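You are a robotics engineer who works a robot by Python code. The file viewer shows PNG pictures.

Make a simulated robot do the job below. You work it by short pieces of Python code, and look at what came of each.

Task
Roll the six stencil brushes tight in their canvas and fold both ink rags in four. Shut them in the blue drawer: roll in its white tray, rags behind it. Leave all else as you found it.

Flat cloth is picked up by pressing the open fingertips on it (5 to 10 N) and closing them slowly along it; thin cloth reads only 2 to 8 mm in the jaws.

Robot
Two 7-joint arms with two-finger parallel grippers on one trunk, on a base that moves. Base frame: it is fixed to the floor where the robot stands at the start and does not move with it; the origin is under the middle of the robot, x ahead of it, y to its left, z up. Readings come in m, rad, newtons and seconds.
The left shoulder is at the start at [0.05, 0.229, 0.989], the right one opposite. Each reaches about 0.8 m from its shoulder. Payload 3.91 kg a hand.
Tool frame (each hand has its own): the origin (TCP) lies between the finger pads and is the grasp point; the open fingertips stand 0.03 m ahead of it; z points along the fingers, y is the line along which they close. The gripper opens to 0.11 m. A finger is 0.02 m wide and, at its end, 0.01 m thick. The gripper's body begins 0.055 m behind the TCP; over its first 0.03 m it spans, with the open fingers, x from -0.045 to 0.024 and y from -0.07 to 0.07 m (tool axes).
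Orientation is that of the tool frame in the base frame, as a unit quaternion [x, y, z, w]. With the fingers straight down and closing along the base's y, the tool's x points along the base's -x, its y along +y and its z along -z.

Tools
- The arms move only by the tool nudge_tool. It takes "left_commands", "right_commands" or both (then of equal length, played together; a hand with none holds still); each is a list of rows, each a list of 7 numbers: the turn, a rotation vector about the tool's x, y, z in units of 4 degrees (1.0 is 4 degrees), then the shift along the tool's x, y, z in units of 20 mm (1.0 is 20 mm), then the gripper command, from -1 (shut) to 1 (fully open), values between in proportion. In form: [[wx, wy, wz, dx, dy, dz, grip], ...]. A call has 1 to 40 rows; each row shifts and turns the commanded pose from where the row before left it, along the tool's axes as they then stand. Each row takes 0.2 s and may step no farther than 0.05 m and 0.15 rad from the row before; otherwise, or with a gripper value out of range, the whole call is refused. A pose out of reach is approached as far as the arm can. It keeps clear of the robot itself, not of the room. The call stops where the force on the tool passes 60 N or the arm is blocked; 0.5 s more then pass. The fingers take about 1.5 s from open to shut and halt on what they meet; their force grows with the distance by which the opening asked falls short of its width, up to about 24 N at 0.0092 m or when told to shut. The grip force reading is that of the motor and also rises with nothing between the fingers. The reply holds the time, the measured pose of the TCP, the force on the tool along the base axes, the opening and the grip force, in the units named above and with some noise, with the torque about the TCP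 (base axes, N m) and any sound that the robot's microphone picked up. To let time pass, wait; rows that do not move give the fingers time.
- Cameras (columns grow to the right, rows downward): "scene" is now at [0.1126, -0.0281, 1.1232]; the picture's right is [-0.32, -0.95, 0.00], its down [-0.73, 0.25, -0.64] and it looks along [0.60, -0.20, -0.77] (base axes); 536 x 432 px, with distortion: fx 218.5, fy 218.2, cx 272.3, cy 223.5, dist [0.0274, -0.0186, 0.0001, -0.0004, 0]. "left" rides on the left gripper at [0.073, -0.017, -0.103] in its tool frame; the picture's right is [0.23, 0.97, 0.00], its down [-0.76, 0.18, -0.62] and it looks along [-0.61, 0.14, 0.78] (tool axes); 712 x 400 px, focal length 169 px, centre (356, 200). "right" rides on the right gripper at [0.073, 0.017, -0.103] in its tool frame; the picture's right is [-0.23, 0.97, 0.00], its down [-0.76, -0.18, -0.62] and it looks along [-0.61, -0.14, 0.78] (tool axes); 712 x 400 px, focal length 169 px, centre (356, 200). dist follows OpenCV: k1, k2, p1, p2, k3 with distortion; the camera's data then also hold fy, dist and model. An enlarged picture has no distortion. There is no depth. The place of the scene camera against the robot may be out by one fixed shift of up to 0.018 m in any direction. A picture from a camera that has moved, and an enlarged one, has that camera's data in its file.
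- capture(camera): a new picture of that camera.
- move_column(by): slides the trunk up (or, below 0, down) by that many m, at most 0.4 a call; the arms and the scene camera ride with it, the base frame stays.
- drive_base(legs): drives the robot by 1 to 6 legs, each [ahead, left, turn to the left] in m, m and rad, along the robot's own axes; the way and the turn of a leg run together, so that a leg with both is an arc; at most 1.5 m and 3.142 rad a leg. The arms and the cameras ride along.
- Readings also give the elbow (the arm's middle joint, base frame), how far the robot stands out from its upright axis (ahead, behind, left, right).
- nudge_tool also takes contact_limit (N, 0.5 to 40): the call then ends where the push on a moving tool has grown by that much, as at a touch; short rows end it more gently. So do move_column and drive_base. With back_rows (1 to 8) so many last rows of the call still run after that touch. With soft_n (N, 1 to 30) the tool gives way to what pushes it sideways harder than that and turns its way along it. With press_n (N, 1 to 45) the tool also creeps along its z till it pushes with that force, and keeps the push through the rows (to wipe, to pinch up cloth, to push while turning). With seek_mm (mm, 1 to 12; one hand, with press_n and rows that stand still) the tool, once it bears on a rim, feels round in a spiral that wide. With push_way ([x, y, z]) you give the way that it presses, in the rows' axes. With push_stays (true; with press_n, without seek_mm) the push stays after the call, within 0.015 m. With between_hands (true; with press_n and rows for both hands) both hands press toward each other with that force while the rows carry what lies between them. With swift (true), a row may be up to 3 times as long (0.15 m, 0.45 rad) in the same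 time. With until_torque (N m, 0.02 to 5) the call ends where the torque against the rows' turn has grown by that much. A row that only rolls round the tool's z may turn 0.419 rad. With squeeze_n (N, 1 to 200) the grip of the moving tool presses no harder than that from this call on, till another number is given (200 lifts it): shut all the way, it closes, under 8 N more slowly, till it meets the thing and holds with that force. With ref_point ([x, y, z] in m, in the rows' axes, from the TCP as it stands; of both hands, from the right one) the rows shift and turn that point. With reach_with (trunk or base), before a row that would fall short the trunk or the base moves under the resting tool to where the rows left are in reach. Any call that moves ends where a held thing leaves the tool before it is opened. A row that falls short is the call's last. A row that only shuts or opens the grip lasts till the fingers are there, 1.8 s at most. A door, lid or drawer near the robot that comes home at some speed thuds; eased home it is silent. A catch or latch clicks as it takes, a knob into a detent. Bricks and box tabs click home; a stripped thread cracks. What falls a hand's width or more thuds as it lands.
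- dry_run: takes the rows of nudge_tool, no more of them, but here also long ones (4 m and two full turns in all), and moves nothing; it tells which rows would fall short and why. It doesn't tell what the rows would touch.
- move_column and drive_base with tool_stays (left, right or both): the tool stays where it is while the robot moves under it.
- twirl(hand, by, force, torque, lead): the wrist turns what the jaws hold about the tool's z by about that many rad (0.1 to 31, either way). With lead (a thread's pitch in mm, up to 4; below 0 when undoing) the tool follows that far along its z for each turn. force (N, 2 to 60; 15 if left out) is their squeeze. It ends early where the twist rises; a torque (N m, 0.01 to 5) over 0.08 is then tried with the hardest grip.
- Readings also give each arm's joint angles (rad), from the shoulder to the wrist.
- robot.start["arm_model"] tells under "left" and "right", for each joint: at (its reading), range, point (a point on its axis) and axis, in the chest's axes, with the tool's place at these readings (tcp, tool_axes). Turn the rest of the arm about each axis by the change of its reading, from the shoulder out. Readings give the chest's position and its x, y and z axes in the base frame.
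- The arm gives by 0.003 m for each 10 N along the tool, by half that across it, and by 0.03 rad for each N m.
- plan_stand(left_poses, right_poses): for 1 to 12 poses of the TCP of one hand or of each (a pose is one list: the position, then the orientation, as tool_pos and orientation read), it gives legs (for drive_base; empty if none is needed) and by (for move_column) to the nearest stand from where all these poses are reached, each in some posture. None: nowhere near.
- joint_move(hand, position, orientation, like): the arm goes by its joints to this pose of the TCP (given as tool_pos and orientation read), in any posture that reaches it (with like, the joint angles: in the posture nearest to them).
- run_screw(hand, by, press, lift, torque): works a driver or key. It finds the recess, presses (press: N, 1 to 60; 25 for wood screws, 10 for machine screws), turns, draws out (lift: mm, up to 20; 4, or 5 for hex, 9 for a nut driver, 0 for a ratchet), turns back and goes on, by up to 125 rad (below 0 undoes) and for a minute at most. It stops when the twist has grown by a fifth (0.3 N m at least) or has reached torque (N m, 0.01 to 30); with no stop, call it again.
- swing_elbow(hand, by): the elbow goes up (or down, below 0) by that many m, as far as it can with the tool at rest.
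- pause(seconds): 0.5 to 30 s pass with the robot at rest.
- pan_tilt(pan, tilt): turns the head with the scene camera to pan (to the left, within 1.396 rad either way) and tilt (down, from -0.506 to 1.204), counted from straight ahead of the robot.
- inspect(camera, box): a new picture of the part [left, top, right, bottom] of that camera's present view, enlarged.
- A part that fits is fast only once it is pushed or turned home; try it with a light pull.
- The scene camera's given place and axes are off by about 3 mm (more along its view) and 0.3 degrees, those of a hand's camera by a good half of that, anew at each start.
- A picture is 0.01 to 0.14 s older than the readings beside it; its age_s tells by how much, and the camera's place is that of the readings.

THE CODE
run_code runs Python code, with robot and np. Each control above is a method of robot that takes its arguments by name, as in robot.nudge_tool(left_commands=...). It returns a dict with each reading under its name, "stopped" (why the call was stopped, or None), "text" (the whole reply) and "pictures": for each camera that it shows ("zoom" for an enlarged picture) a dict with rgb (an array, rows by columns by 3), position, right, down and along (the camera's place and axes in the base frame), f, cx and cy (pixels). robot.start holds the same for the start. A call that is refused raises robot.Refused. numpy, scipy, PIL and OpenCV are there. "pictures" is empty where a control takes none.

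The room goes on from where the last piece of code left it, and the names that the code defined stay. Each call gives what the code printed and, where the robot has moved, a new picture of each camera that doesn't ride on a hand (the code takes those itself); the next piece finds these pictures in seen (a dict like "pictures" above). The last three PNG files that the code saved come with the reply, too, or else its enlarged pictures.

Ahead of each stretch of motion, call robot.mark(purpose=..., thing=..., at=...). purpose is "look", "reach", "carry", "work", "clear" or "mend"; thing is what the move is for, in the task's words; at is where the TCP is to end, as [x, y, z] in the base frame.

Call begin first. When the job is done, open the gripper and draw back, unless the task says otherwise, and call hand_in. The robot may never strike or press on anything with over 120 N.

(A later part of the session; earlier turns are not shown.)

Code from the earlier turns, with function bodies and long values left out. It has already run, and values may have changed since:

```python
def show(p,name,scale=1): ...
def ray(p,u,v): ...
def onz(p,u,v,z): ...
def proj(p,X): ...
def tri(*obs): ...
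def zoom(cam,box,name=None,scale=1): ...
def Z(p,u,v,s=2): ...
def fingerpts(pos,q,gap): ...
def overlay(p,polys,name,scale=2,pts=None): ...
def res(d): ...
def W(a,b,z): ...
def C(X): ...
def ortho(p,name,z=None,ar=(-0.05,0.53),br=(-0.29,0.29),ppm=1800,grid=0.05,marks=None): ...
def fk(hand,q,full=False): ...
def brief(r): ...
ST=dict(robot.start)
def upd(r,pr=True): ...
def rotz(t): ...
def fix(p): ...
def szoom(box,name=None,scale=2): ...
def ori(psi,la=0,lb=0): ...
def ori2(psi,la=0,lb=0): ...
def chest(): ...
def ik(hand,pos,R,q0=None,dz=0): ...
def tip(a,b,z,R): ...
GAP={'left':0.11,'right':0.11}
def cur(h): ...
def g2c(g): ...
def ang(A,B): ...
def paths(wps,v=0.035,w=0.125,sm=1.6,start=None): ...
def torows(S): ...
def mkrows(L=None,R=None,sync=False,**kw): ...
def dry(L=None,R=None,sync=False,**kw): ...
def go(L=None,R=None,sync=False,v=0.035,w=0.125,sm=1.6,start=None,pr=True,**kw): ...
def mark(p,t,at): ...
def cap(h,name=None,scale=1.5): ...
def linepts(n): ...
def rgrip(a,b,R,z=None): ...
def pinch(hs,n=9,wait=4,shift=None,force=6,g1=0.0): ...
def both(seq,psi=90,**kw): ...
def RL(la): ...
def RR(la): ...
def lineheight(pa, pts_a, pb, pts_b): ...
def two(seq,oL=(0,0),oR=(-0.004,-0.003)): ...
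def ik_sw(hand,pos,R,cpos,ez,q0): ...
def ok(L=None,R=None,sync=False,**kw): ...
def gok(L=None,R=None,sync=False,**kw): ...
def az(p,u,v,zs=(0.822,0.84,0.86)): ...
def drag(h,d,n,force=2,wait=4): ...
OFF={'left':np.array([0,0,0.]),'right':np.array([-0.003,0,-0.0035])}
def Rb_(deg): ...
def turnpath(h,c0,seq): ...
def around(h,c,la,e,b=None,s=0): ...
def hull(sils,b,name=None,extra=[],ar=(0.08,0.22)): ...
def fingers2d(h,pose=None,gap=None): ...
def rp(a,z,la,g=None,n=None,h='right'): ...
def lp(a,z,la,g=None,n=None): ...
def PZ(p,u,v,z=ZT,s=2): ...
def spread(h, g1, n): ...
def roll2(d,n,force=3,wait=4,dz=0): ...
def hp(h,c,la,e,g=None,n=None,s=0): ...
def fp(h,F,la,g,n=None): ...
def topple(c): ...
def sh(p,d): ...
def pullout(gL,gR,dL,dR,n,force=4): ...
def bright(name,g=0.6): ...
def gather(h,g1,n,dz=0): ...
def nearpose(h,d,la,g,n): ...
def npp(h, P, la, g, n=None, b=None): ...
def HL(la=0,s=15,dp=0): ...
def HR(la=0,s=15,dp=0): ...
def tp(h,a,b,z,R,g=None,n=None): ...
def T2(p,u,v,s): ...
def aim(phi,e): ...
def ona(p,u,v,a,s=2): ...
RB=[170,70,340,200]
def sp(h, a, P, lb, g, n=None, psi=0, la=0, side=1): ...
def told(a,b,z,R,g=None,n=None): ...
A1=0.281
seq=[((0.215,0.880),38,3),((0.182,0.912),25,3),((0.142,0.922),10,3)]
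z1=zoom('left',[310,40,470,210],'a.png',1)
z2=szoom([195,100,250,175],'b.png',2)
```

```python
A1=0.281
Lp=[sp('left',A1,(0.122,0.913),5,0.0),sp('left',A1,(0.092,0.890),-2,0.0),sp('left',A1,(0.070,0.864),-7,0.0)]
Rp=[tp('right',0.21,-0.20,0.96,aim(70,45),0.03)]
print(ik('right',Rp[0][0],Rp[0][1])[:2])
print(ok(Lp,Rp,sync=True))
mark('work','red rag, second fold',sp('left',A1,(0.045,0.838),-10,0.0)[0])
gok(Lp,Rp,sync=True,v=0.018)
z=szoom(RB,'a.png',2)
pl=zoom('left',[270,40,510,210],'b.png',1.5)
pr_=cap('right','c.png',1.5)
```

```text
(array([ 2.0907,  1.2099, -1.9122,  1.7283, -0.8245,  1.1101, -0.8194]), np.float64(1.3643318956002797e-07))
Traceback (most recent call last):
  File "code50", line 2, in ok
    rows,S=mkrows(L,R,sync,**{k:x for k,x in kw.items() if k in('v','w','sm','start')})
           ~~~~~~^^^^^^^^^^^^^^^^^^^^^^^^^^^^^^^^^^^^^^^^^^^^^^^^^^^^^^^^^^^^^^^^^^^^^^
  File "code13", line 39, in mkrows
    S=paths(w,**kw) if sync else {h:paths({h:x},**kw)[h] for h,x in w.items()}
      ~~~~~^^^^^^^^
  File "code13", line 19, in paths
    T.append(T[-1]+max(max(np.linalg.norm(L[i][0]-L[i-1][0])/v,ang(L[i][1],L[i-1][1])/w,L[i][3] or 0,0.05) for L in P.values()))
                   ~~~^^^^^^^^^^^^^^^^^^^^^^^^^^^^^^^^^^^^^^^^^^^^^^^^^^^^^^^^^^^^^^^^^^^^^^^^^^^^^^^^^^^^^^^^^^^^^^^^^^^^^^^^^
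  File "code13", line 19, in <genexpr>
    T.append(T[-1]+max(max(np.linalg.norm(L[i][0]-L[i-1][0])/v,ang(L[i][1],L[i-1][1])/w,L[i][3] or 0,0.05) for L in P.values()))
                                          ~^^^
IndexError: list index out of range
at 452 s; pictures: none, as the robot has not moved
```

```python
Lp=[sp('left',A1,(0.122,0.913),5,0.0,2),sp('left',A1,(0.092,0.890),-2,0.0,3),sp('left',A1,(0.070,0.864),-7,0.0,3)]
Rp=[tp('right',0.21,-0.20,0.96,aim(70,45),0.03)]
mark('work','red rag, second fold',sp('left',A1,(0.045,0.838),-10,0.0)[0])
gok(Lp,Rp)
z=szoom(RB,'a.png',2)
pl=zoom('left',[270,40,510,210],'b.png',1.5)
pr_=cap('right','c.png',1.5)
```

```text
rows 10 t=454.0 stop None
  l tip [0.2809 0.0698 0.8647] err [-0.1 -0.2  0.7] 0.1deg F [-0.1 -0.2  0.4] gap 0.0034 gf 2.8 q [ 1.67  0.04 -1.5   0.92 -1.62  1.78  0.87]
  r tip [ 0.2071 -0.2     0.957 ] err [0.2 0.1 0.6] 0.3deg F [-0.7 -0.4  0. ] gap 0.0294 gf 0.1 q [ 2.09  1.21 -1.91  1.73 -0.83  1.11 -0.82]
   ["left joints allow a turn about the tool's z of: [3.84, -2.094]", "right joints allow a turn about the tool's z of: [4.014, -2.269]"]
at 454 s; pictures: scene, a.png, b.png, c.png
```

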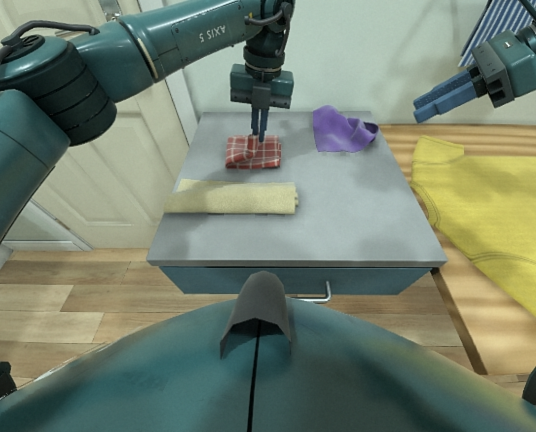

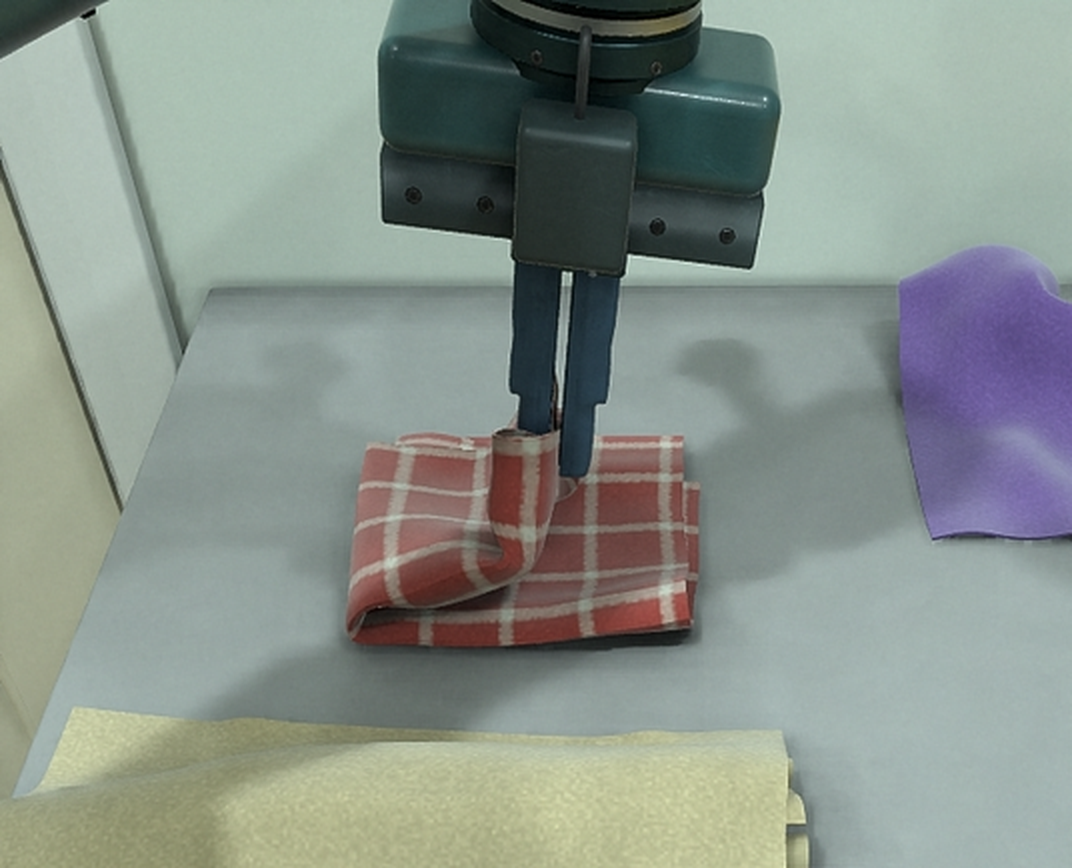

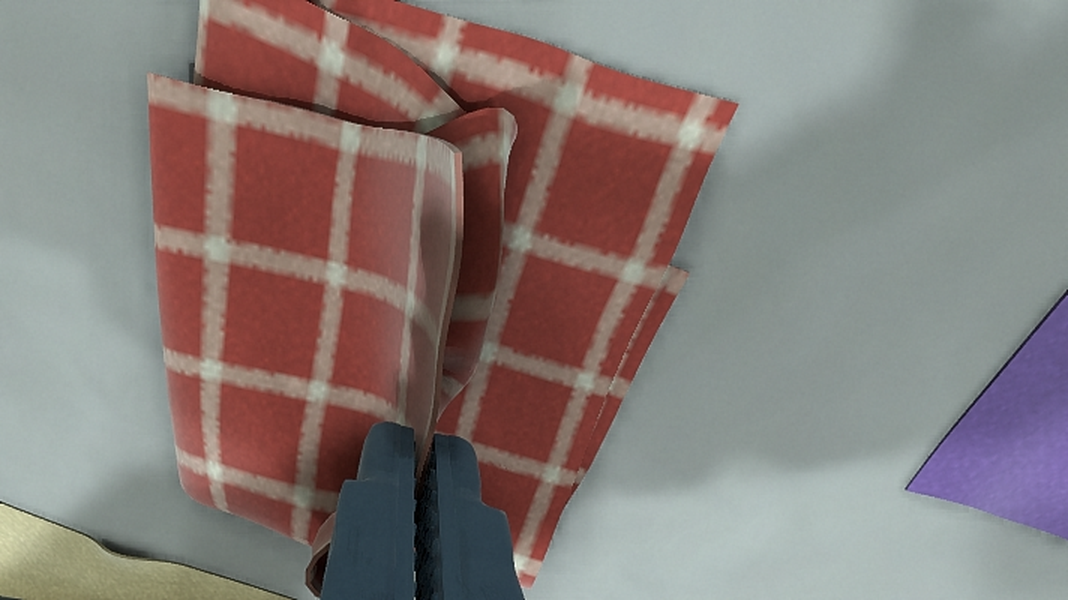

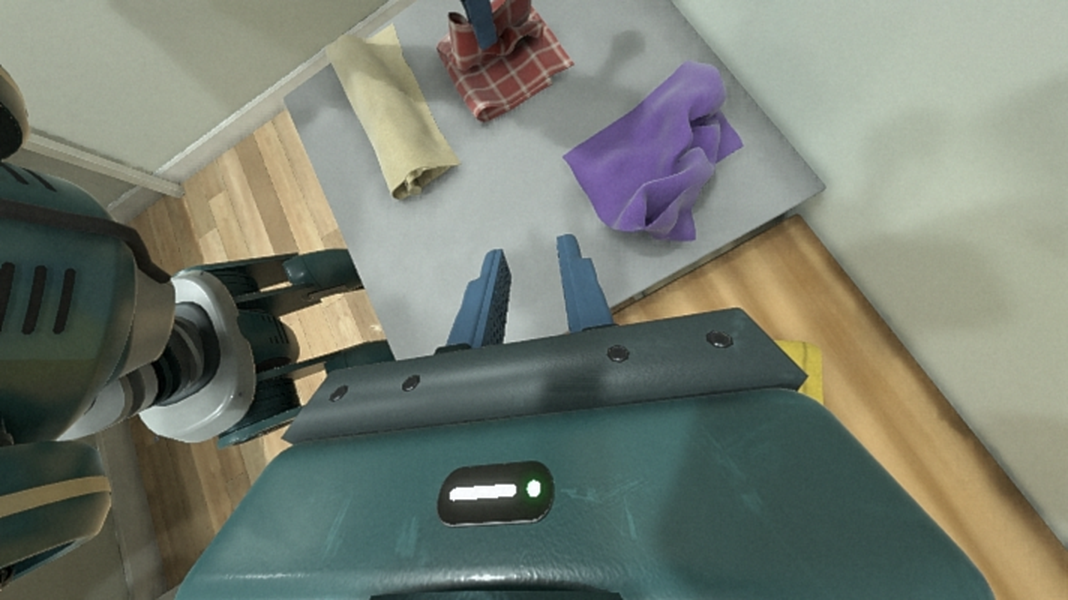

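```python
Lp=[sp('left',A1,(0.055,0.849),-12,0.0,3),sp('left',A1,(0.045,0.839),-15,0.0,3)]
gok(Lp)
z=szoom(RB,'a.png',2)
pl=zoom('left',[240,20,540,220],'b.png',1.5)
pr_=zoom('right',[250,0,410,90],'c.png',1.5)
```

```text
rows 8 t=456.1 stop None
  l tip [0.2806 0.0451 0.839 ] err [-0.3  0.2  0. ] 0.3deg F [ 0.3 -0.3  0.3] gap 0.0034 gf 2.9 q [ 1.65 -0.15 -1.58  0.71 -1.68  1.81  0.83]
   ["left joints allow a turn about the tool's z of: [3.84, -2.094]"]
at 456 s; pictures: scene, a.png, b.png, c.png
```

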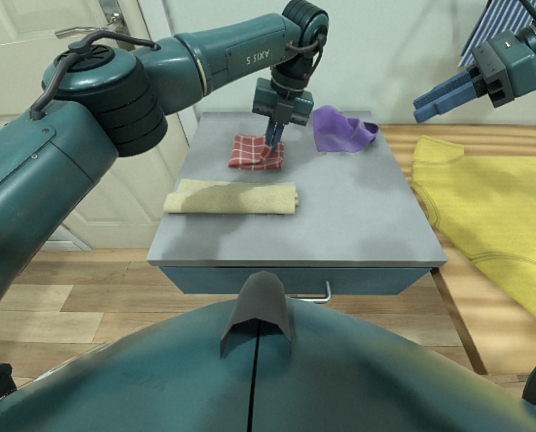

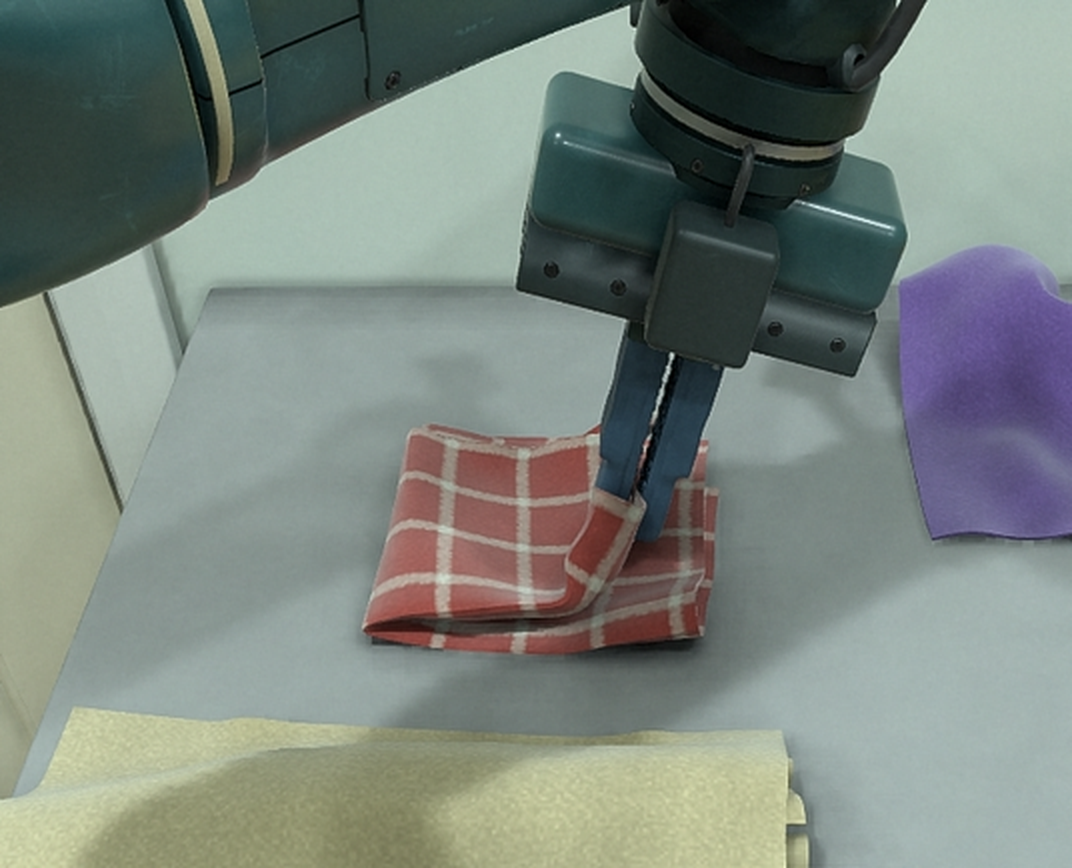

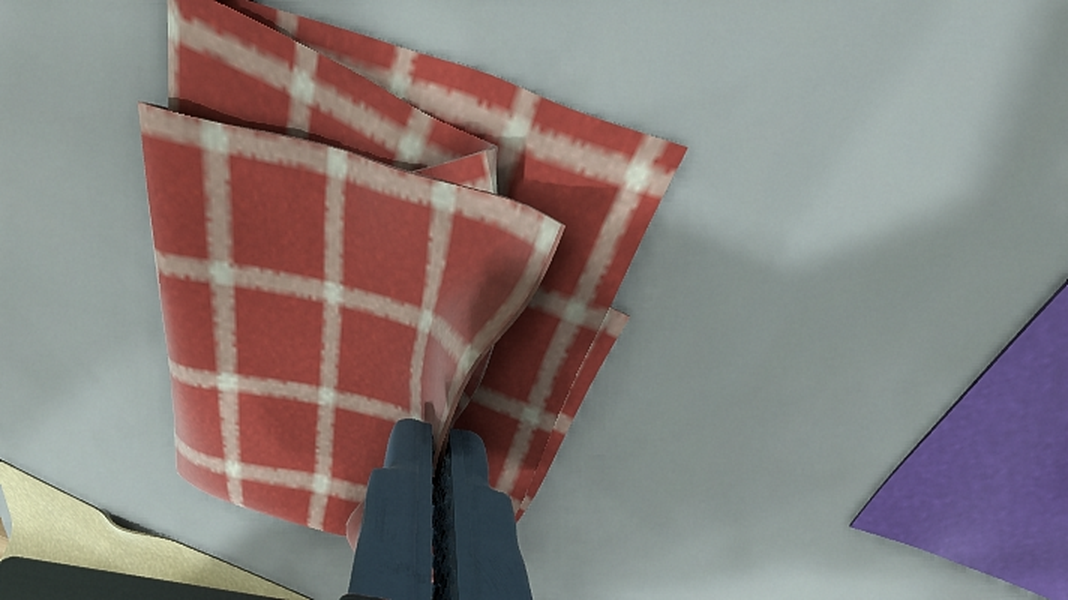

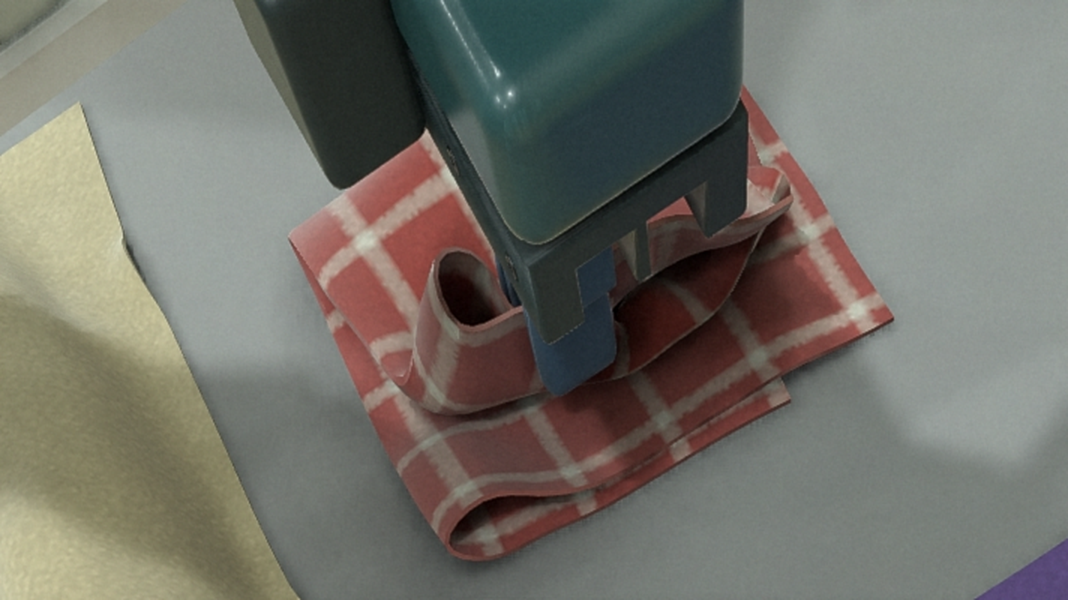

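```python
Lp=[sp('left',A1,(0.045,0.843),-10,0.022,4),sp('left',A1-0.003,(0.034,0.846),-6,0.03,3),sp('left',A1-0.008,(0.012,0.848),0,0.04,4)]
mark('clear','red rag',Lp[-1][0])
gok(Lp)
z=szoom(RB,'a.png',2)
pl=zoom('left',[200,20,500,220],'b.png',1.5)
pr_=zoom('right',[250,0,410,90],'c.png',1.5)
```

```text
rows 13 t=459.2 stop None
  l tip [ 0.2729 -0.0084  0.8478] err [-0.2 -0.4 -0.2] 0.2deg F [ 0.2 -0.4 -0.1] gap 0.0403 gf 0.0 q [ 1.63 -0.11 -1.46  0.8  -1.61  1.68  0.91]
   ["left joints allow a turn about the tool's z of: [3.84, -2.094]"]
at 459 s; pictures: scene, a.png, b.png, c.png
```

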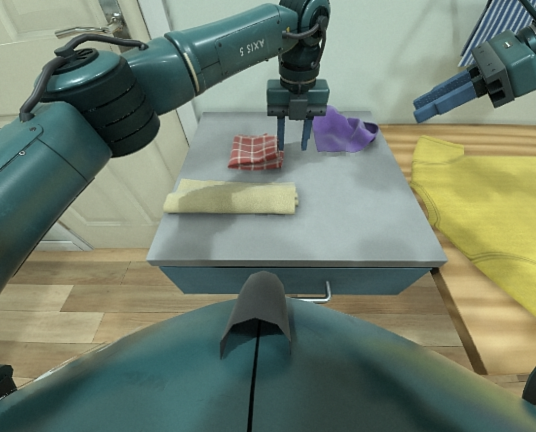

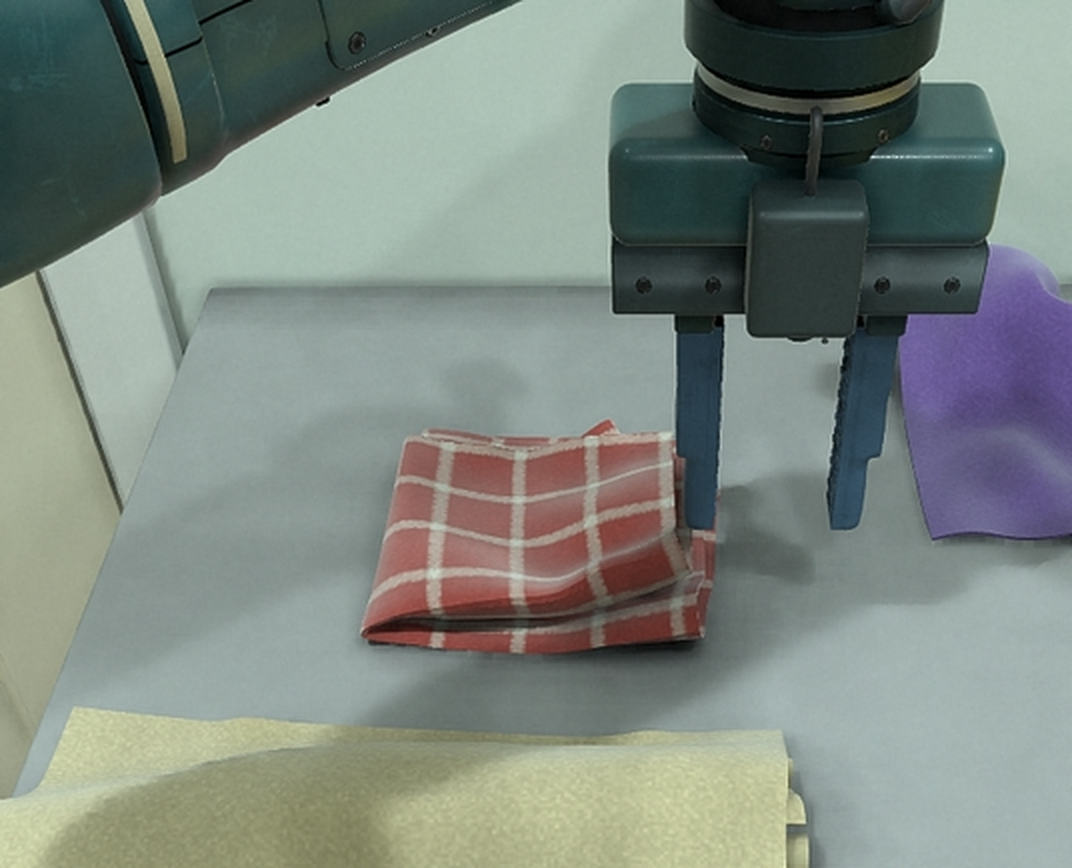

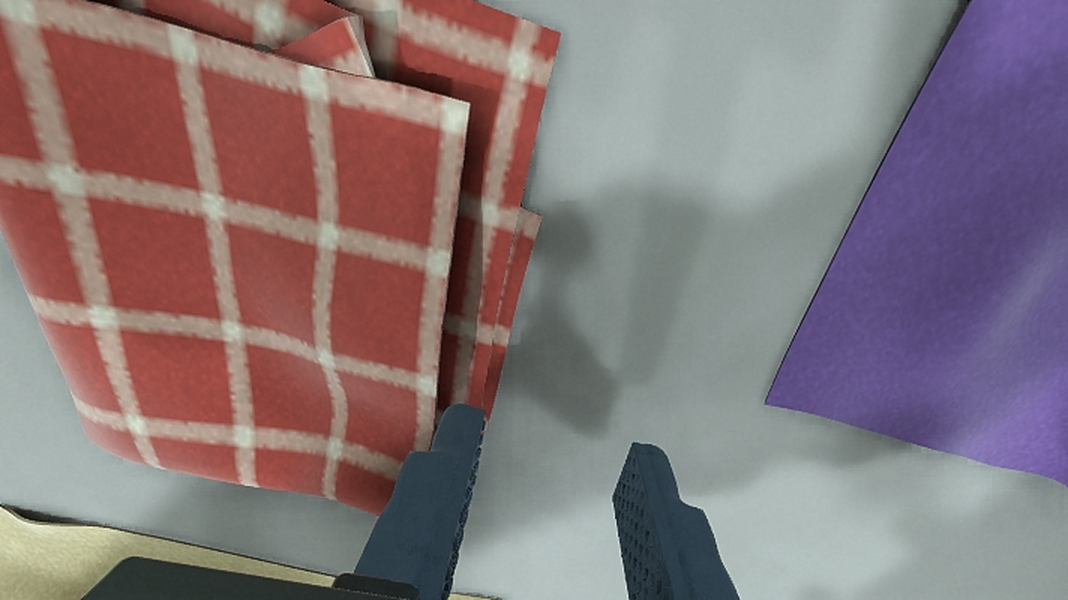

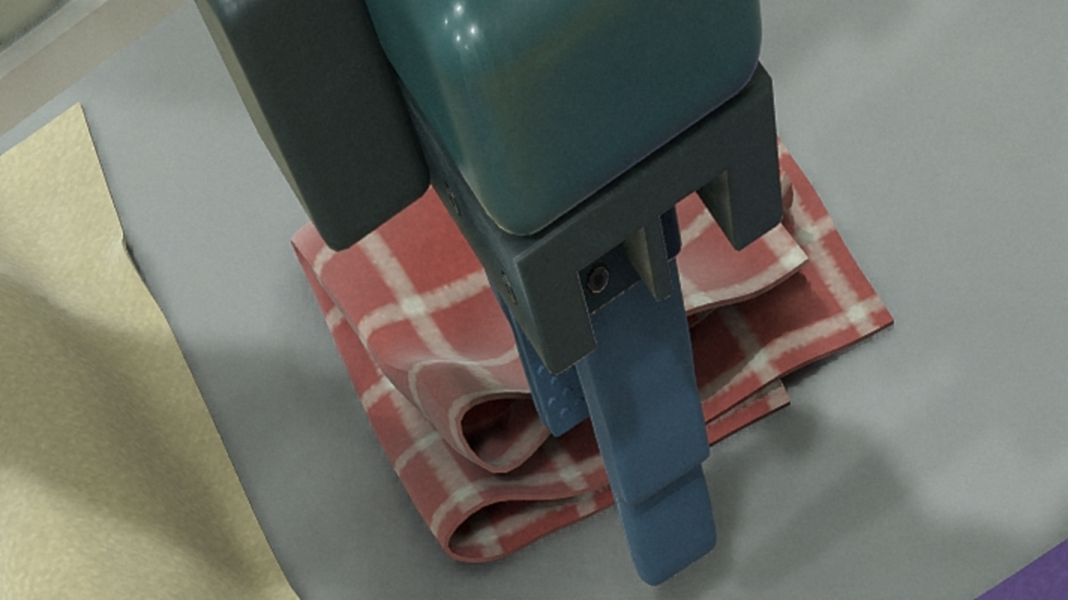

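```python
zr=zoom('right',[360,25,520,175],'a.png',2)
zs=szoom([295,90,395,165],'b.png',2)
pl=cap('left','c.png',1.5)
```

```text
at 459 s; pictures: a.png, b.png, c.png
```

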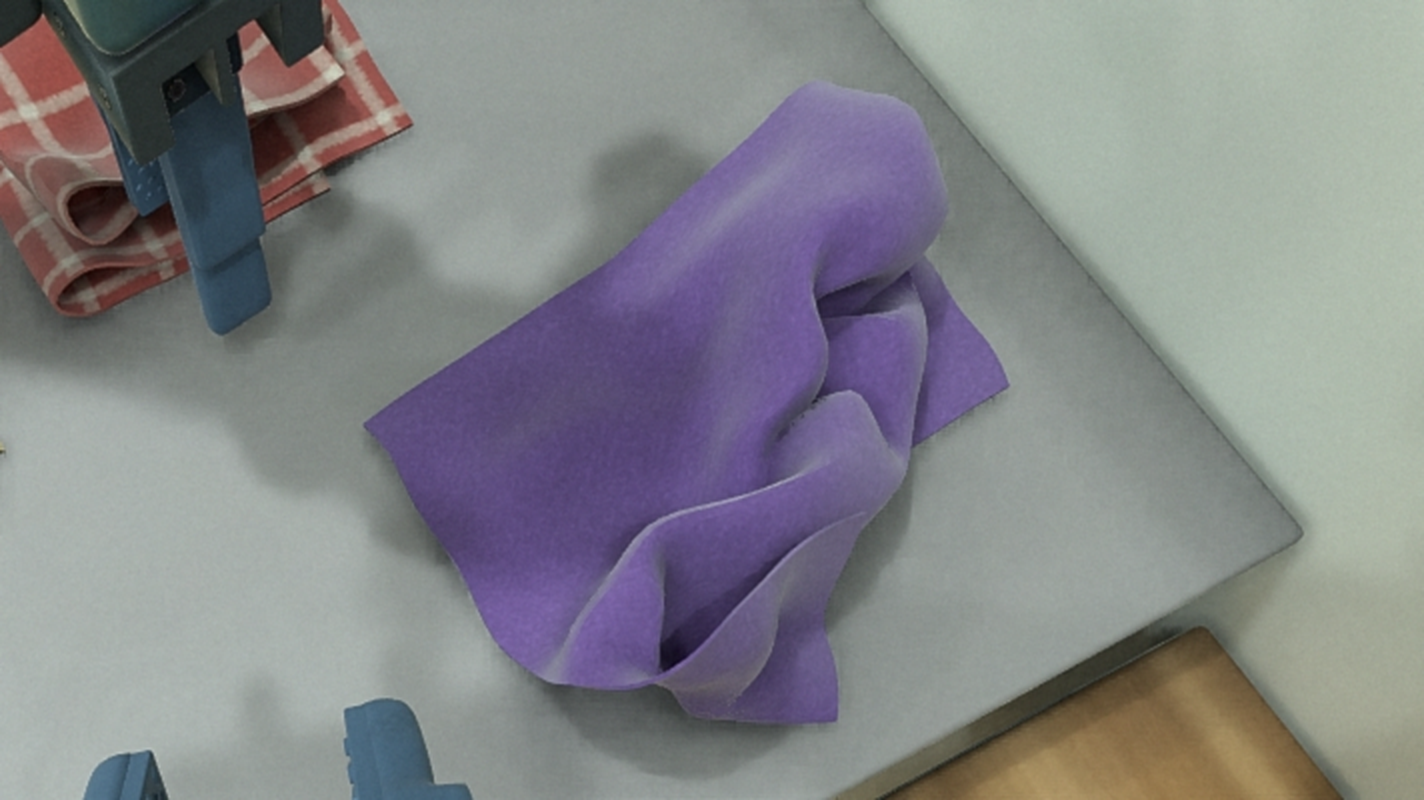

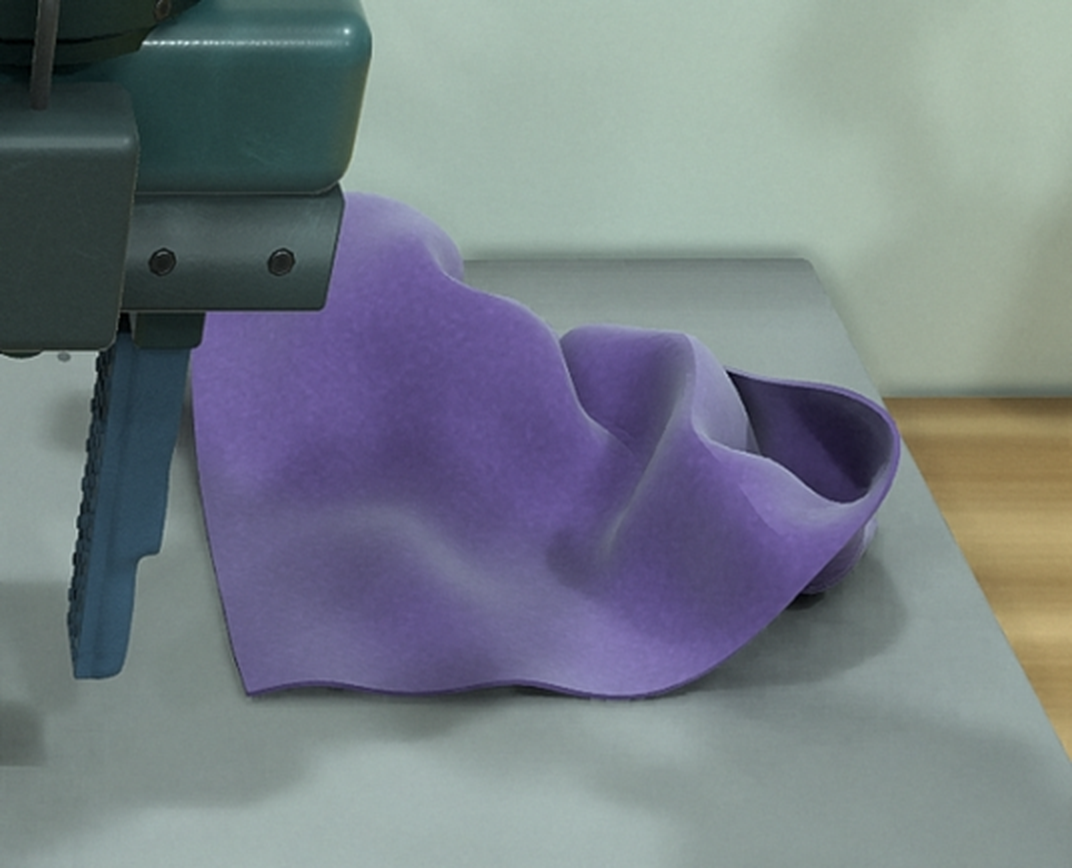

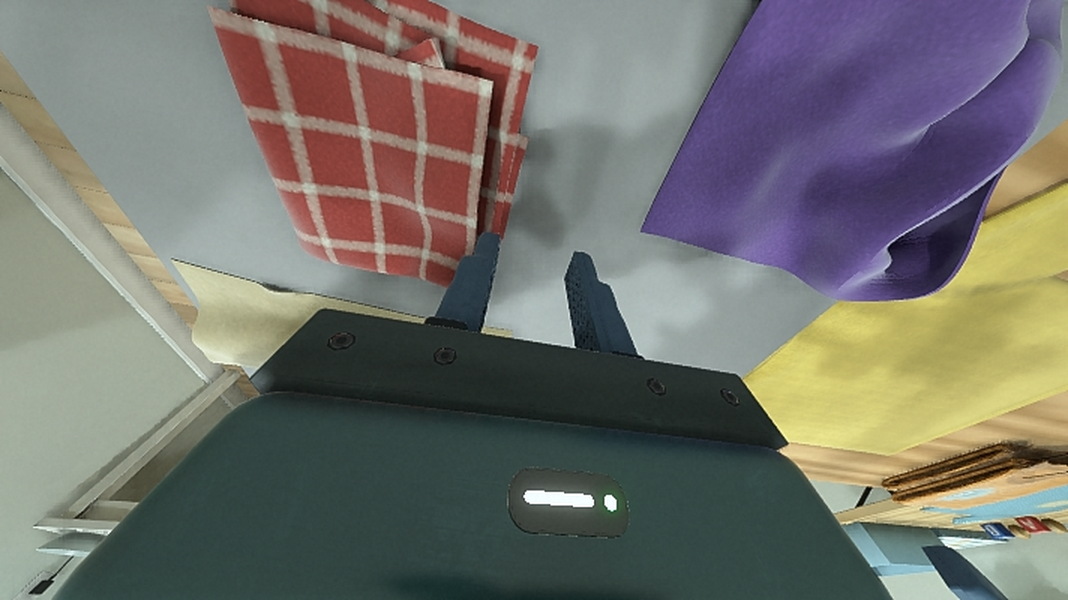

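```python
X,e=tri(Z(zr,365,425,2),Z(zs,249,693,2),Z(pl,641,231,1.5));print('P1',C(X),e)
print('P1 by left',PZ(pl,641,231,0.824,1.5),'scene',PZ(zs,249,693,0.824,2))
print('corner A',PZ(zr,836,721,0.824),'corner B',PZ(zr,1009,386,0.824))
for z_ in(0.83,0.845,0.86):
    print(z_,'loop zr',PZ(zr,660,685,z_),'zs',PZ(zs,897,440,z_),'| end zr',PZ(zr,865,513,z_),'zs',PZ(zs,730,372,z_))
z2=zoom('right',[420,95,480,170],'a.png',2)
z3=zoom('left',[540,20,712,210],'b.png',2)
```

```text
P1 [ 0.2937 -0.0725  0.8238] [0.002, 0.0018, 0.0021]
P1 by left [ 0.2949 -0.0741  0.824 ] scene [ 0.2903 -0.0722  0.824 ]
corner A [ 0.3593 -0.2299  0.824 ] corner B [ 0.4529 -0.17    0.824 ]
0.83 loop zr [ 0.3217 -0.1954  0.83  ] zs [ 0.3844 -0.2415  0.83  ] | end zr [ 0.396  -0.1822  0.83  ] zs [ 0.4161 -0.2084  0.83  ]
0.845 loop zr [ 0.3155 -0.1981  0.845 ] zs [ 0.3582 -0.2282  0.845 ] | end zr [ 0.3857 -0.1857  0.845 ] zs [ 0.3883 -0.1966  0.845 ]
0.86 loop zr [ 0.3092 -0.2008  0.86  ] zs [ 0.332  -0.2148  0.86  ] | end zr [ 0.3753 -0.1891  0.86  ] zs [ 0.3606 -0.1849  0.86  ]
at 459 s; pictures: a.png, b.png
```

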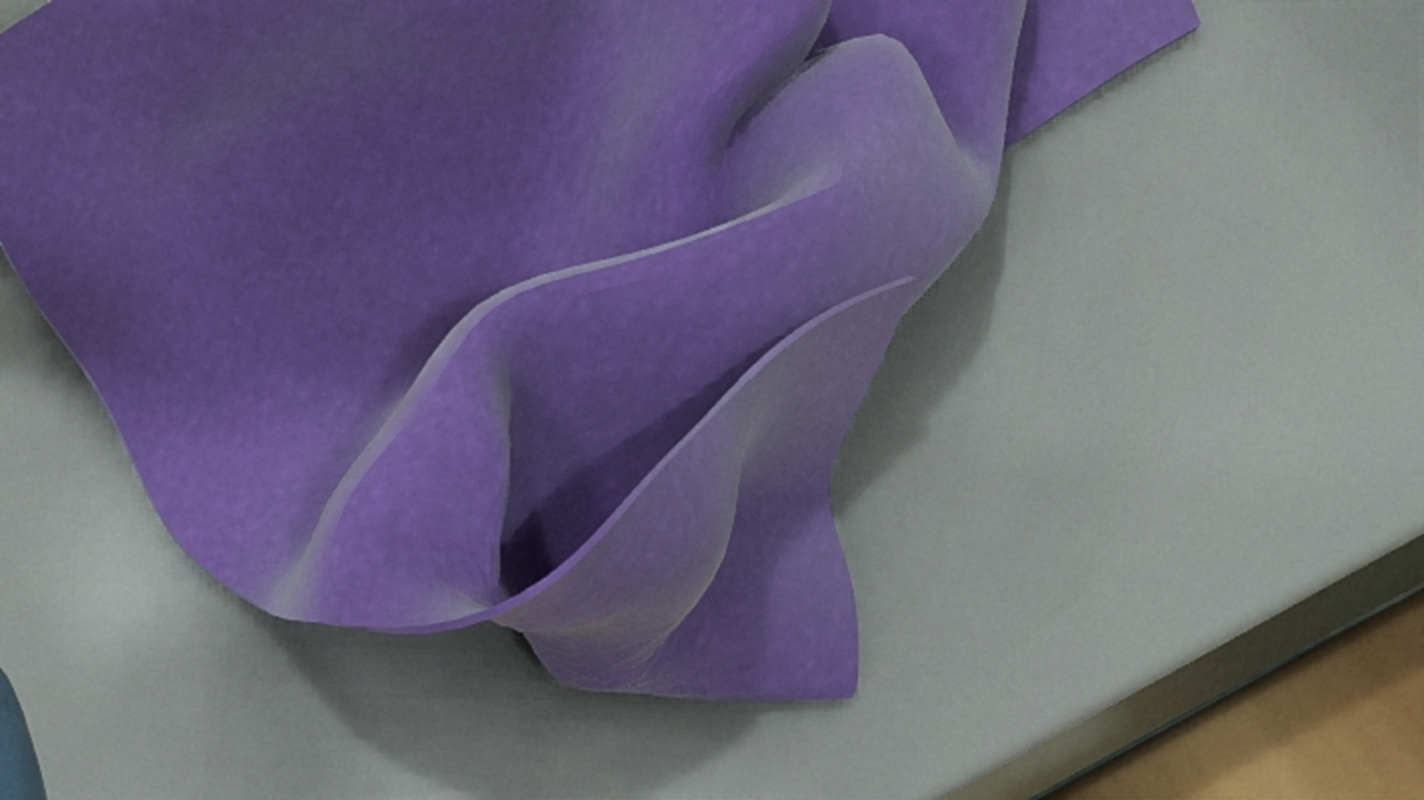

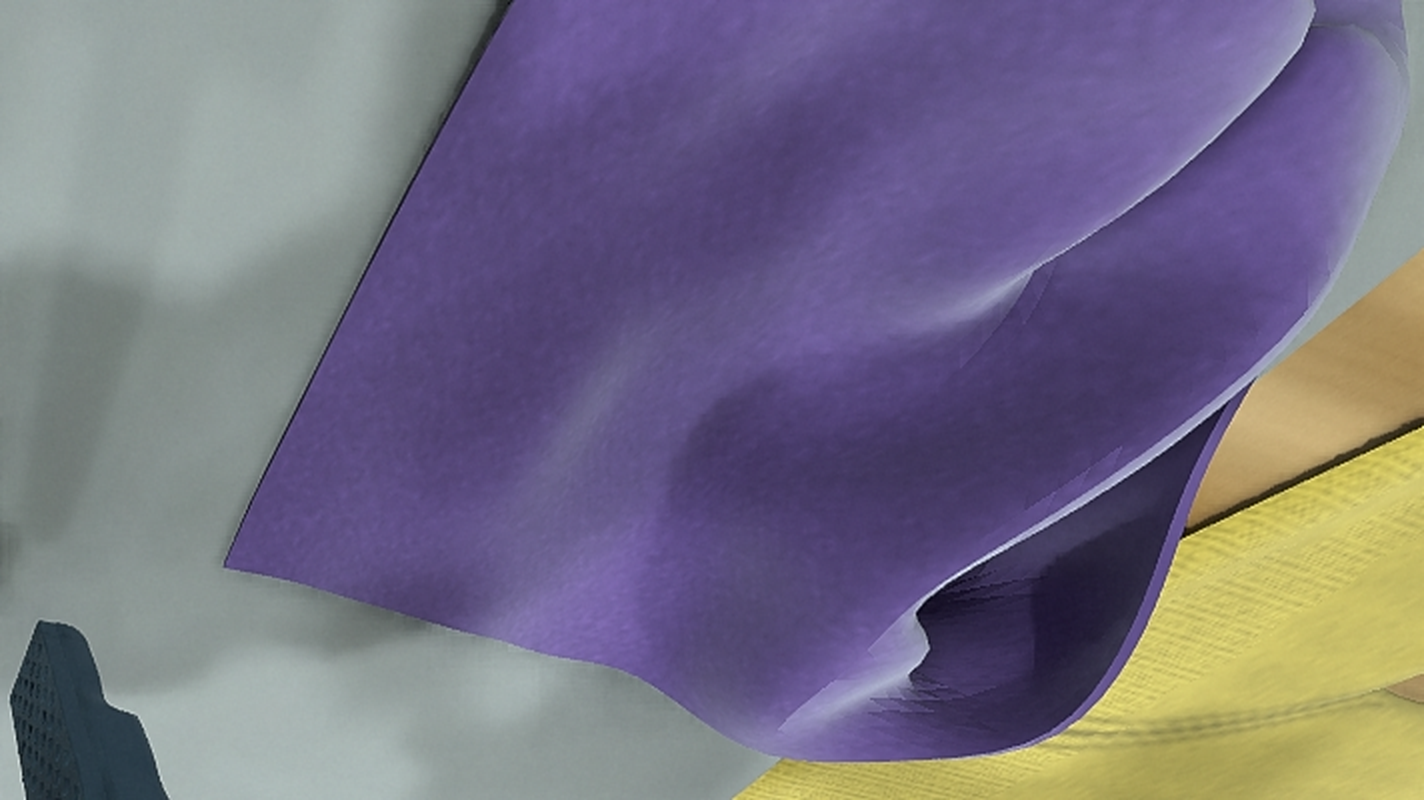

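```python
def dense(P,n=30):
    P=np.array(P,float);return np.vstack([P[i]+(P[i+1]-P[i])*t for i in range(len(P)-1) for t in np.linspace(0,1,n,endpoint=False)]+[P[-1]])
def curve(pa,A,pb,B,sa=2,sb=2):
    Bd=dense(B);out=[]
    for u,v in A:
        best=min((sum(tri(Z(pa,u,v,sa),Z(pb,x,y,sb))[1]),i) for i,(x,y) in enumerate(Bd))
        X,e=tri(Z(pa,u,v,sa),Z(pb,*Bd[best[1]],sb));out.append(C(X));print((u,v),np.round(Bd[best[1]]),C(X),e)
    return np.array(out)
A_=[(350,628),(430,628),(495,610),(560,572),(620,510),(700,425),(780,345),(850,300),(915,280)]
Bs=[(660,695),(720,662),(790,600),(860,525),(895,470),(897,435),(870,398),(830,385),(780,380),(730,372),(680,362)]
Bl=[(780,760),(900,760),(1030,745),(1090,705),(1150,600),(1190,500),(1220,425),(1255,380),(1290,330)]
c1=curve(z2,A_,zs,Bs);print();c2=curve(z2,A_,z3,Bl)
print('ridge')
R_=[(330,510),(400,400),(470,315),(560,275),(660,245),(760,212),(830,180)]
Rl=[(870,690),(915,665),(925,640),(918,605),(960,570),(1050,520),(1150,455),(1255,375),(1310,315),(1380,190)]
c3=curve(z2,R_,z3,Rl)
```

```text
(350, 628) [725. 658.] [ 0.3061 -0.1828  0.8223] [0.0, 0.0]
(430, 628) [706. 670.] [ 0.3211 -0.1865  0.8088] [0.0, 0.0]
(495, 610) [660. 695.] [ 0.339  -0.1857  0.7892] [0.0, 0.0]
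(560, 572) [889. 424.] [ 0.3123 -0.2018  0.8748] [0.0, 0.0]
(620, 510) [866. 397.] [ 0.3217 -0.1991  0.8757] [0.0001, 0.0001]
(700, 425) [808. 383.] [ 0.3386 -0.1936  0.8694] [0.0, 0.0]
(780, 345) [750. 375.] [ 0.3569 -0.1881  0.8612] [0.0, 0.0]
(850, 300) [718. 370.] [ 0.3711 -0.1863  0.855 ] [0.0001, 0.0001]
(915, 280) [702. 366.] [ 0.383  -0.1871  0.8493] [0.0, 0.0]

(350, 628) [780. 760.] [ 0.2928 -0.1916  0.8614] [0.0004, 0.0004]
(430, 628) [856. 760.] [ 0.2989 -0.198   0.8667] [0.0, 0.0]
(495, 610) [926. 757.] [ 0.3046 -0.2012  0.8719] [0.0, 0.0]
(560, 572) [1000.  748.] [ 0.3112 -0.2022  0.8771] [0.0, 0.0]
(620, 510) [1066.  721.] [ 0.3194 -0.2     0.8804] [0.0, 0.0]
(700, 425) [1130.  635.] [ 0.3339 -0.1954  0.8776] [0.0001, 0.0001]
(780, 345) [1186.  510.] [ 0.3511 -0.1903  0.8707] [0.0, 0.0]
(850, 300) [1238.  402.] [ 0.365  -0.1884  0.8644] [0.0, 0.0]
(915, 280) [1290.  330.] [ 0.3747 -0.1896  0.8607] [0.0004, 0.0004]
ridge
(330, 510) [870. 690.] [ 0.3056 -0.1793  0.8655] [0.0083, 0.0083]
(400, 400) [870. 690.] [ 0.3122 -0.1722  0.872 ] [0.0027, 0.0027]
(470, 315) [904. 671.] [ 0.3201 -0.1683  0.8767] [0.0, 0.0]
(560, 275) [954. 575.] [ 0.3349 -0.1677  0.8703] [0.0, 0.0]
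(660, 245) [1060.  514.] [ 0.3464 -0.1714  0.871 ] [0.0, 0.0]
(760, 212) [1171.  439.] [ 0.3582 -0.1744  0.871 ] [0.0001, 0.0001]
(830, 180) [1259.  371.] [ 0.3674 -0.1754  0.8706] [0.0, 0.0]
at 459 s; pictures: none, as the robot has not moved
```

```python
for la in(5,0,-5,-10):
    for lb in(10,0,-10):
        R_=ori2(-12,la,lb);w=tp('right',0.358,-0.196,0.849,R_,0.026);q,e=ik('right',w[0],w[1])[:2];print(la,lb,np.round(q,2),'%.4f'%e)
print(OFF)
p=seen['scene'] if 'scene' in seen else None
for w in[tp('left',0.2,0.06,0.95,aim(-70,45),0.04),tp('left',0.22,-0.03,0.92,aim(-70,15),0.04),tp('left',0.22,-0.03,0.92,aim(-45,15),0.04),tp('left',0.22,-0.03,0.92,aim(-90,15),0.04)]:
    q,e=ik('left',w[0],w[1])[:2];print(np.round(q,2),'%.4f'%e)
```

```text
5 10 [ 1.76  0.09 -2.24  0.36 -1.05  1.65  0.39] 0.0000
5 0 [ 1.76  0.16 -2.18  0.37 -0.96  1.63  0.35] 0.0000
5 -10 [ 1.73  0.22 -2.1   0.34 -0.87  1.63  0.3 ] 0.0000
0 10 [ 1.87  0.2  -2.29  0.68 -1.04  1.48  0.55] 0.0000
0 0 [ 1.86  0.28 -2.24  0.69 -0.94  1.45  0.48] 0.0000
0 -10 [ 1.84  0.35 -2.18  0.67 -0.84  1.43  0.4 ] 0.0000
-5 10 [ 1.94  0.27 -2.32  0.87 -1.07  1.35  0.65] 0.0000
-5 0 [ 1.93  0.35 -2.27  0.88 -0.97  1.3   0.56] 0.0000
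-5 -10 [ 1.9   0.43 -2.22  0.87 -0.86  1.28  0.46] 0.0000
-10 10 [ 1.99  0.32 -2.34  1.03 -1.13  1.24  0.75] 0.0000
-10 0 [ 1.99  0.41 -2.3   1.04 -1.02  1.18  0.64] 0.0000
-10 -10 [ 1.96  0.49 -2.25  1.02 -0.9   1.14  0.51] 0.0000
{'left': array([0., 0., 0.]), 'right': array([-0.003 ,  0.    , -0.0035])}
[ 1.37  0.66 -1.02  1.87 -1.56  1.24 -0.06] 0.0000
[ 1.11  0.59 -1.13  1.87 -1.75  0.53 -0.14] 0.0000
[ 1.11  0.52 -1.22  2.1  -2.79  0.87  0.92] 0.0000
[ 0.9   0.31 -0.67  1.56 -1.4   1.11 -0.8 ] 0.0000
at 459 s; pictures: none, as the robot has not moved
```

```python
RP2=ori2(-12,0,5)
Rp=[told(0.30,-0.20,0.945,ori2(15,-3,-8),0.028),told(0.356,-0.198,0.900,RP2,0.026)]
Lp=[tp('left',0.265,-0.005,0.89,ori2(-10,-3,5),0.04),tp('left',0.19,0.07,0.95,aim(-70,40),0.04)]
mark('reach','purple rag, upright corner',told(0.356,-0.198,0.849,RP2)[0])
gok(Lp,Rp)
zr=zoom('right',[270,70,430,200],'a.png',1.5)
zs=szoom([325,85,405,155],'b.png',2)
pl=cap('left','c.png',1.5)
```

```text
rows 15 t=462.5 stop None
  l tip [0.19   0.0707 0.9503] err [-0.1  0.6  0.3] 0.2deg F [-0.  -0.2 -0.4] gap 0.0403 gf 0.1 q [ 1.38  0.78 -1.08  1.96 -1.5   1.08 -0.08]
  r tip [ 0.3555 -0.1988  0.8992] err [-0.3 -0.9 -0.8] 0.4deg F [-0.7 -0.5  0.2] gap 0.0262 gf 0.0 q [ 1.9   0.22 -2.15  0.57 -1.06  1.61  0.47]
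   ["left joints allow a turn about the tool's z of: [2.793, -3.142]", "right joints allow a turn about the tool's z of: [2.618, -3.491]"]
at 463 s; pictures: scene, a.png, b.png, c.png
```

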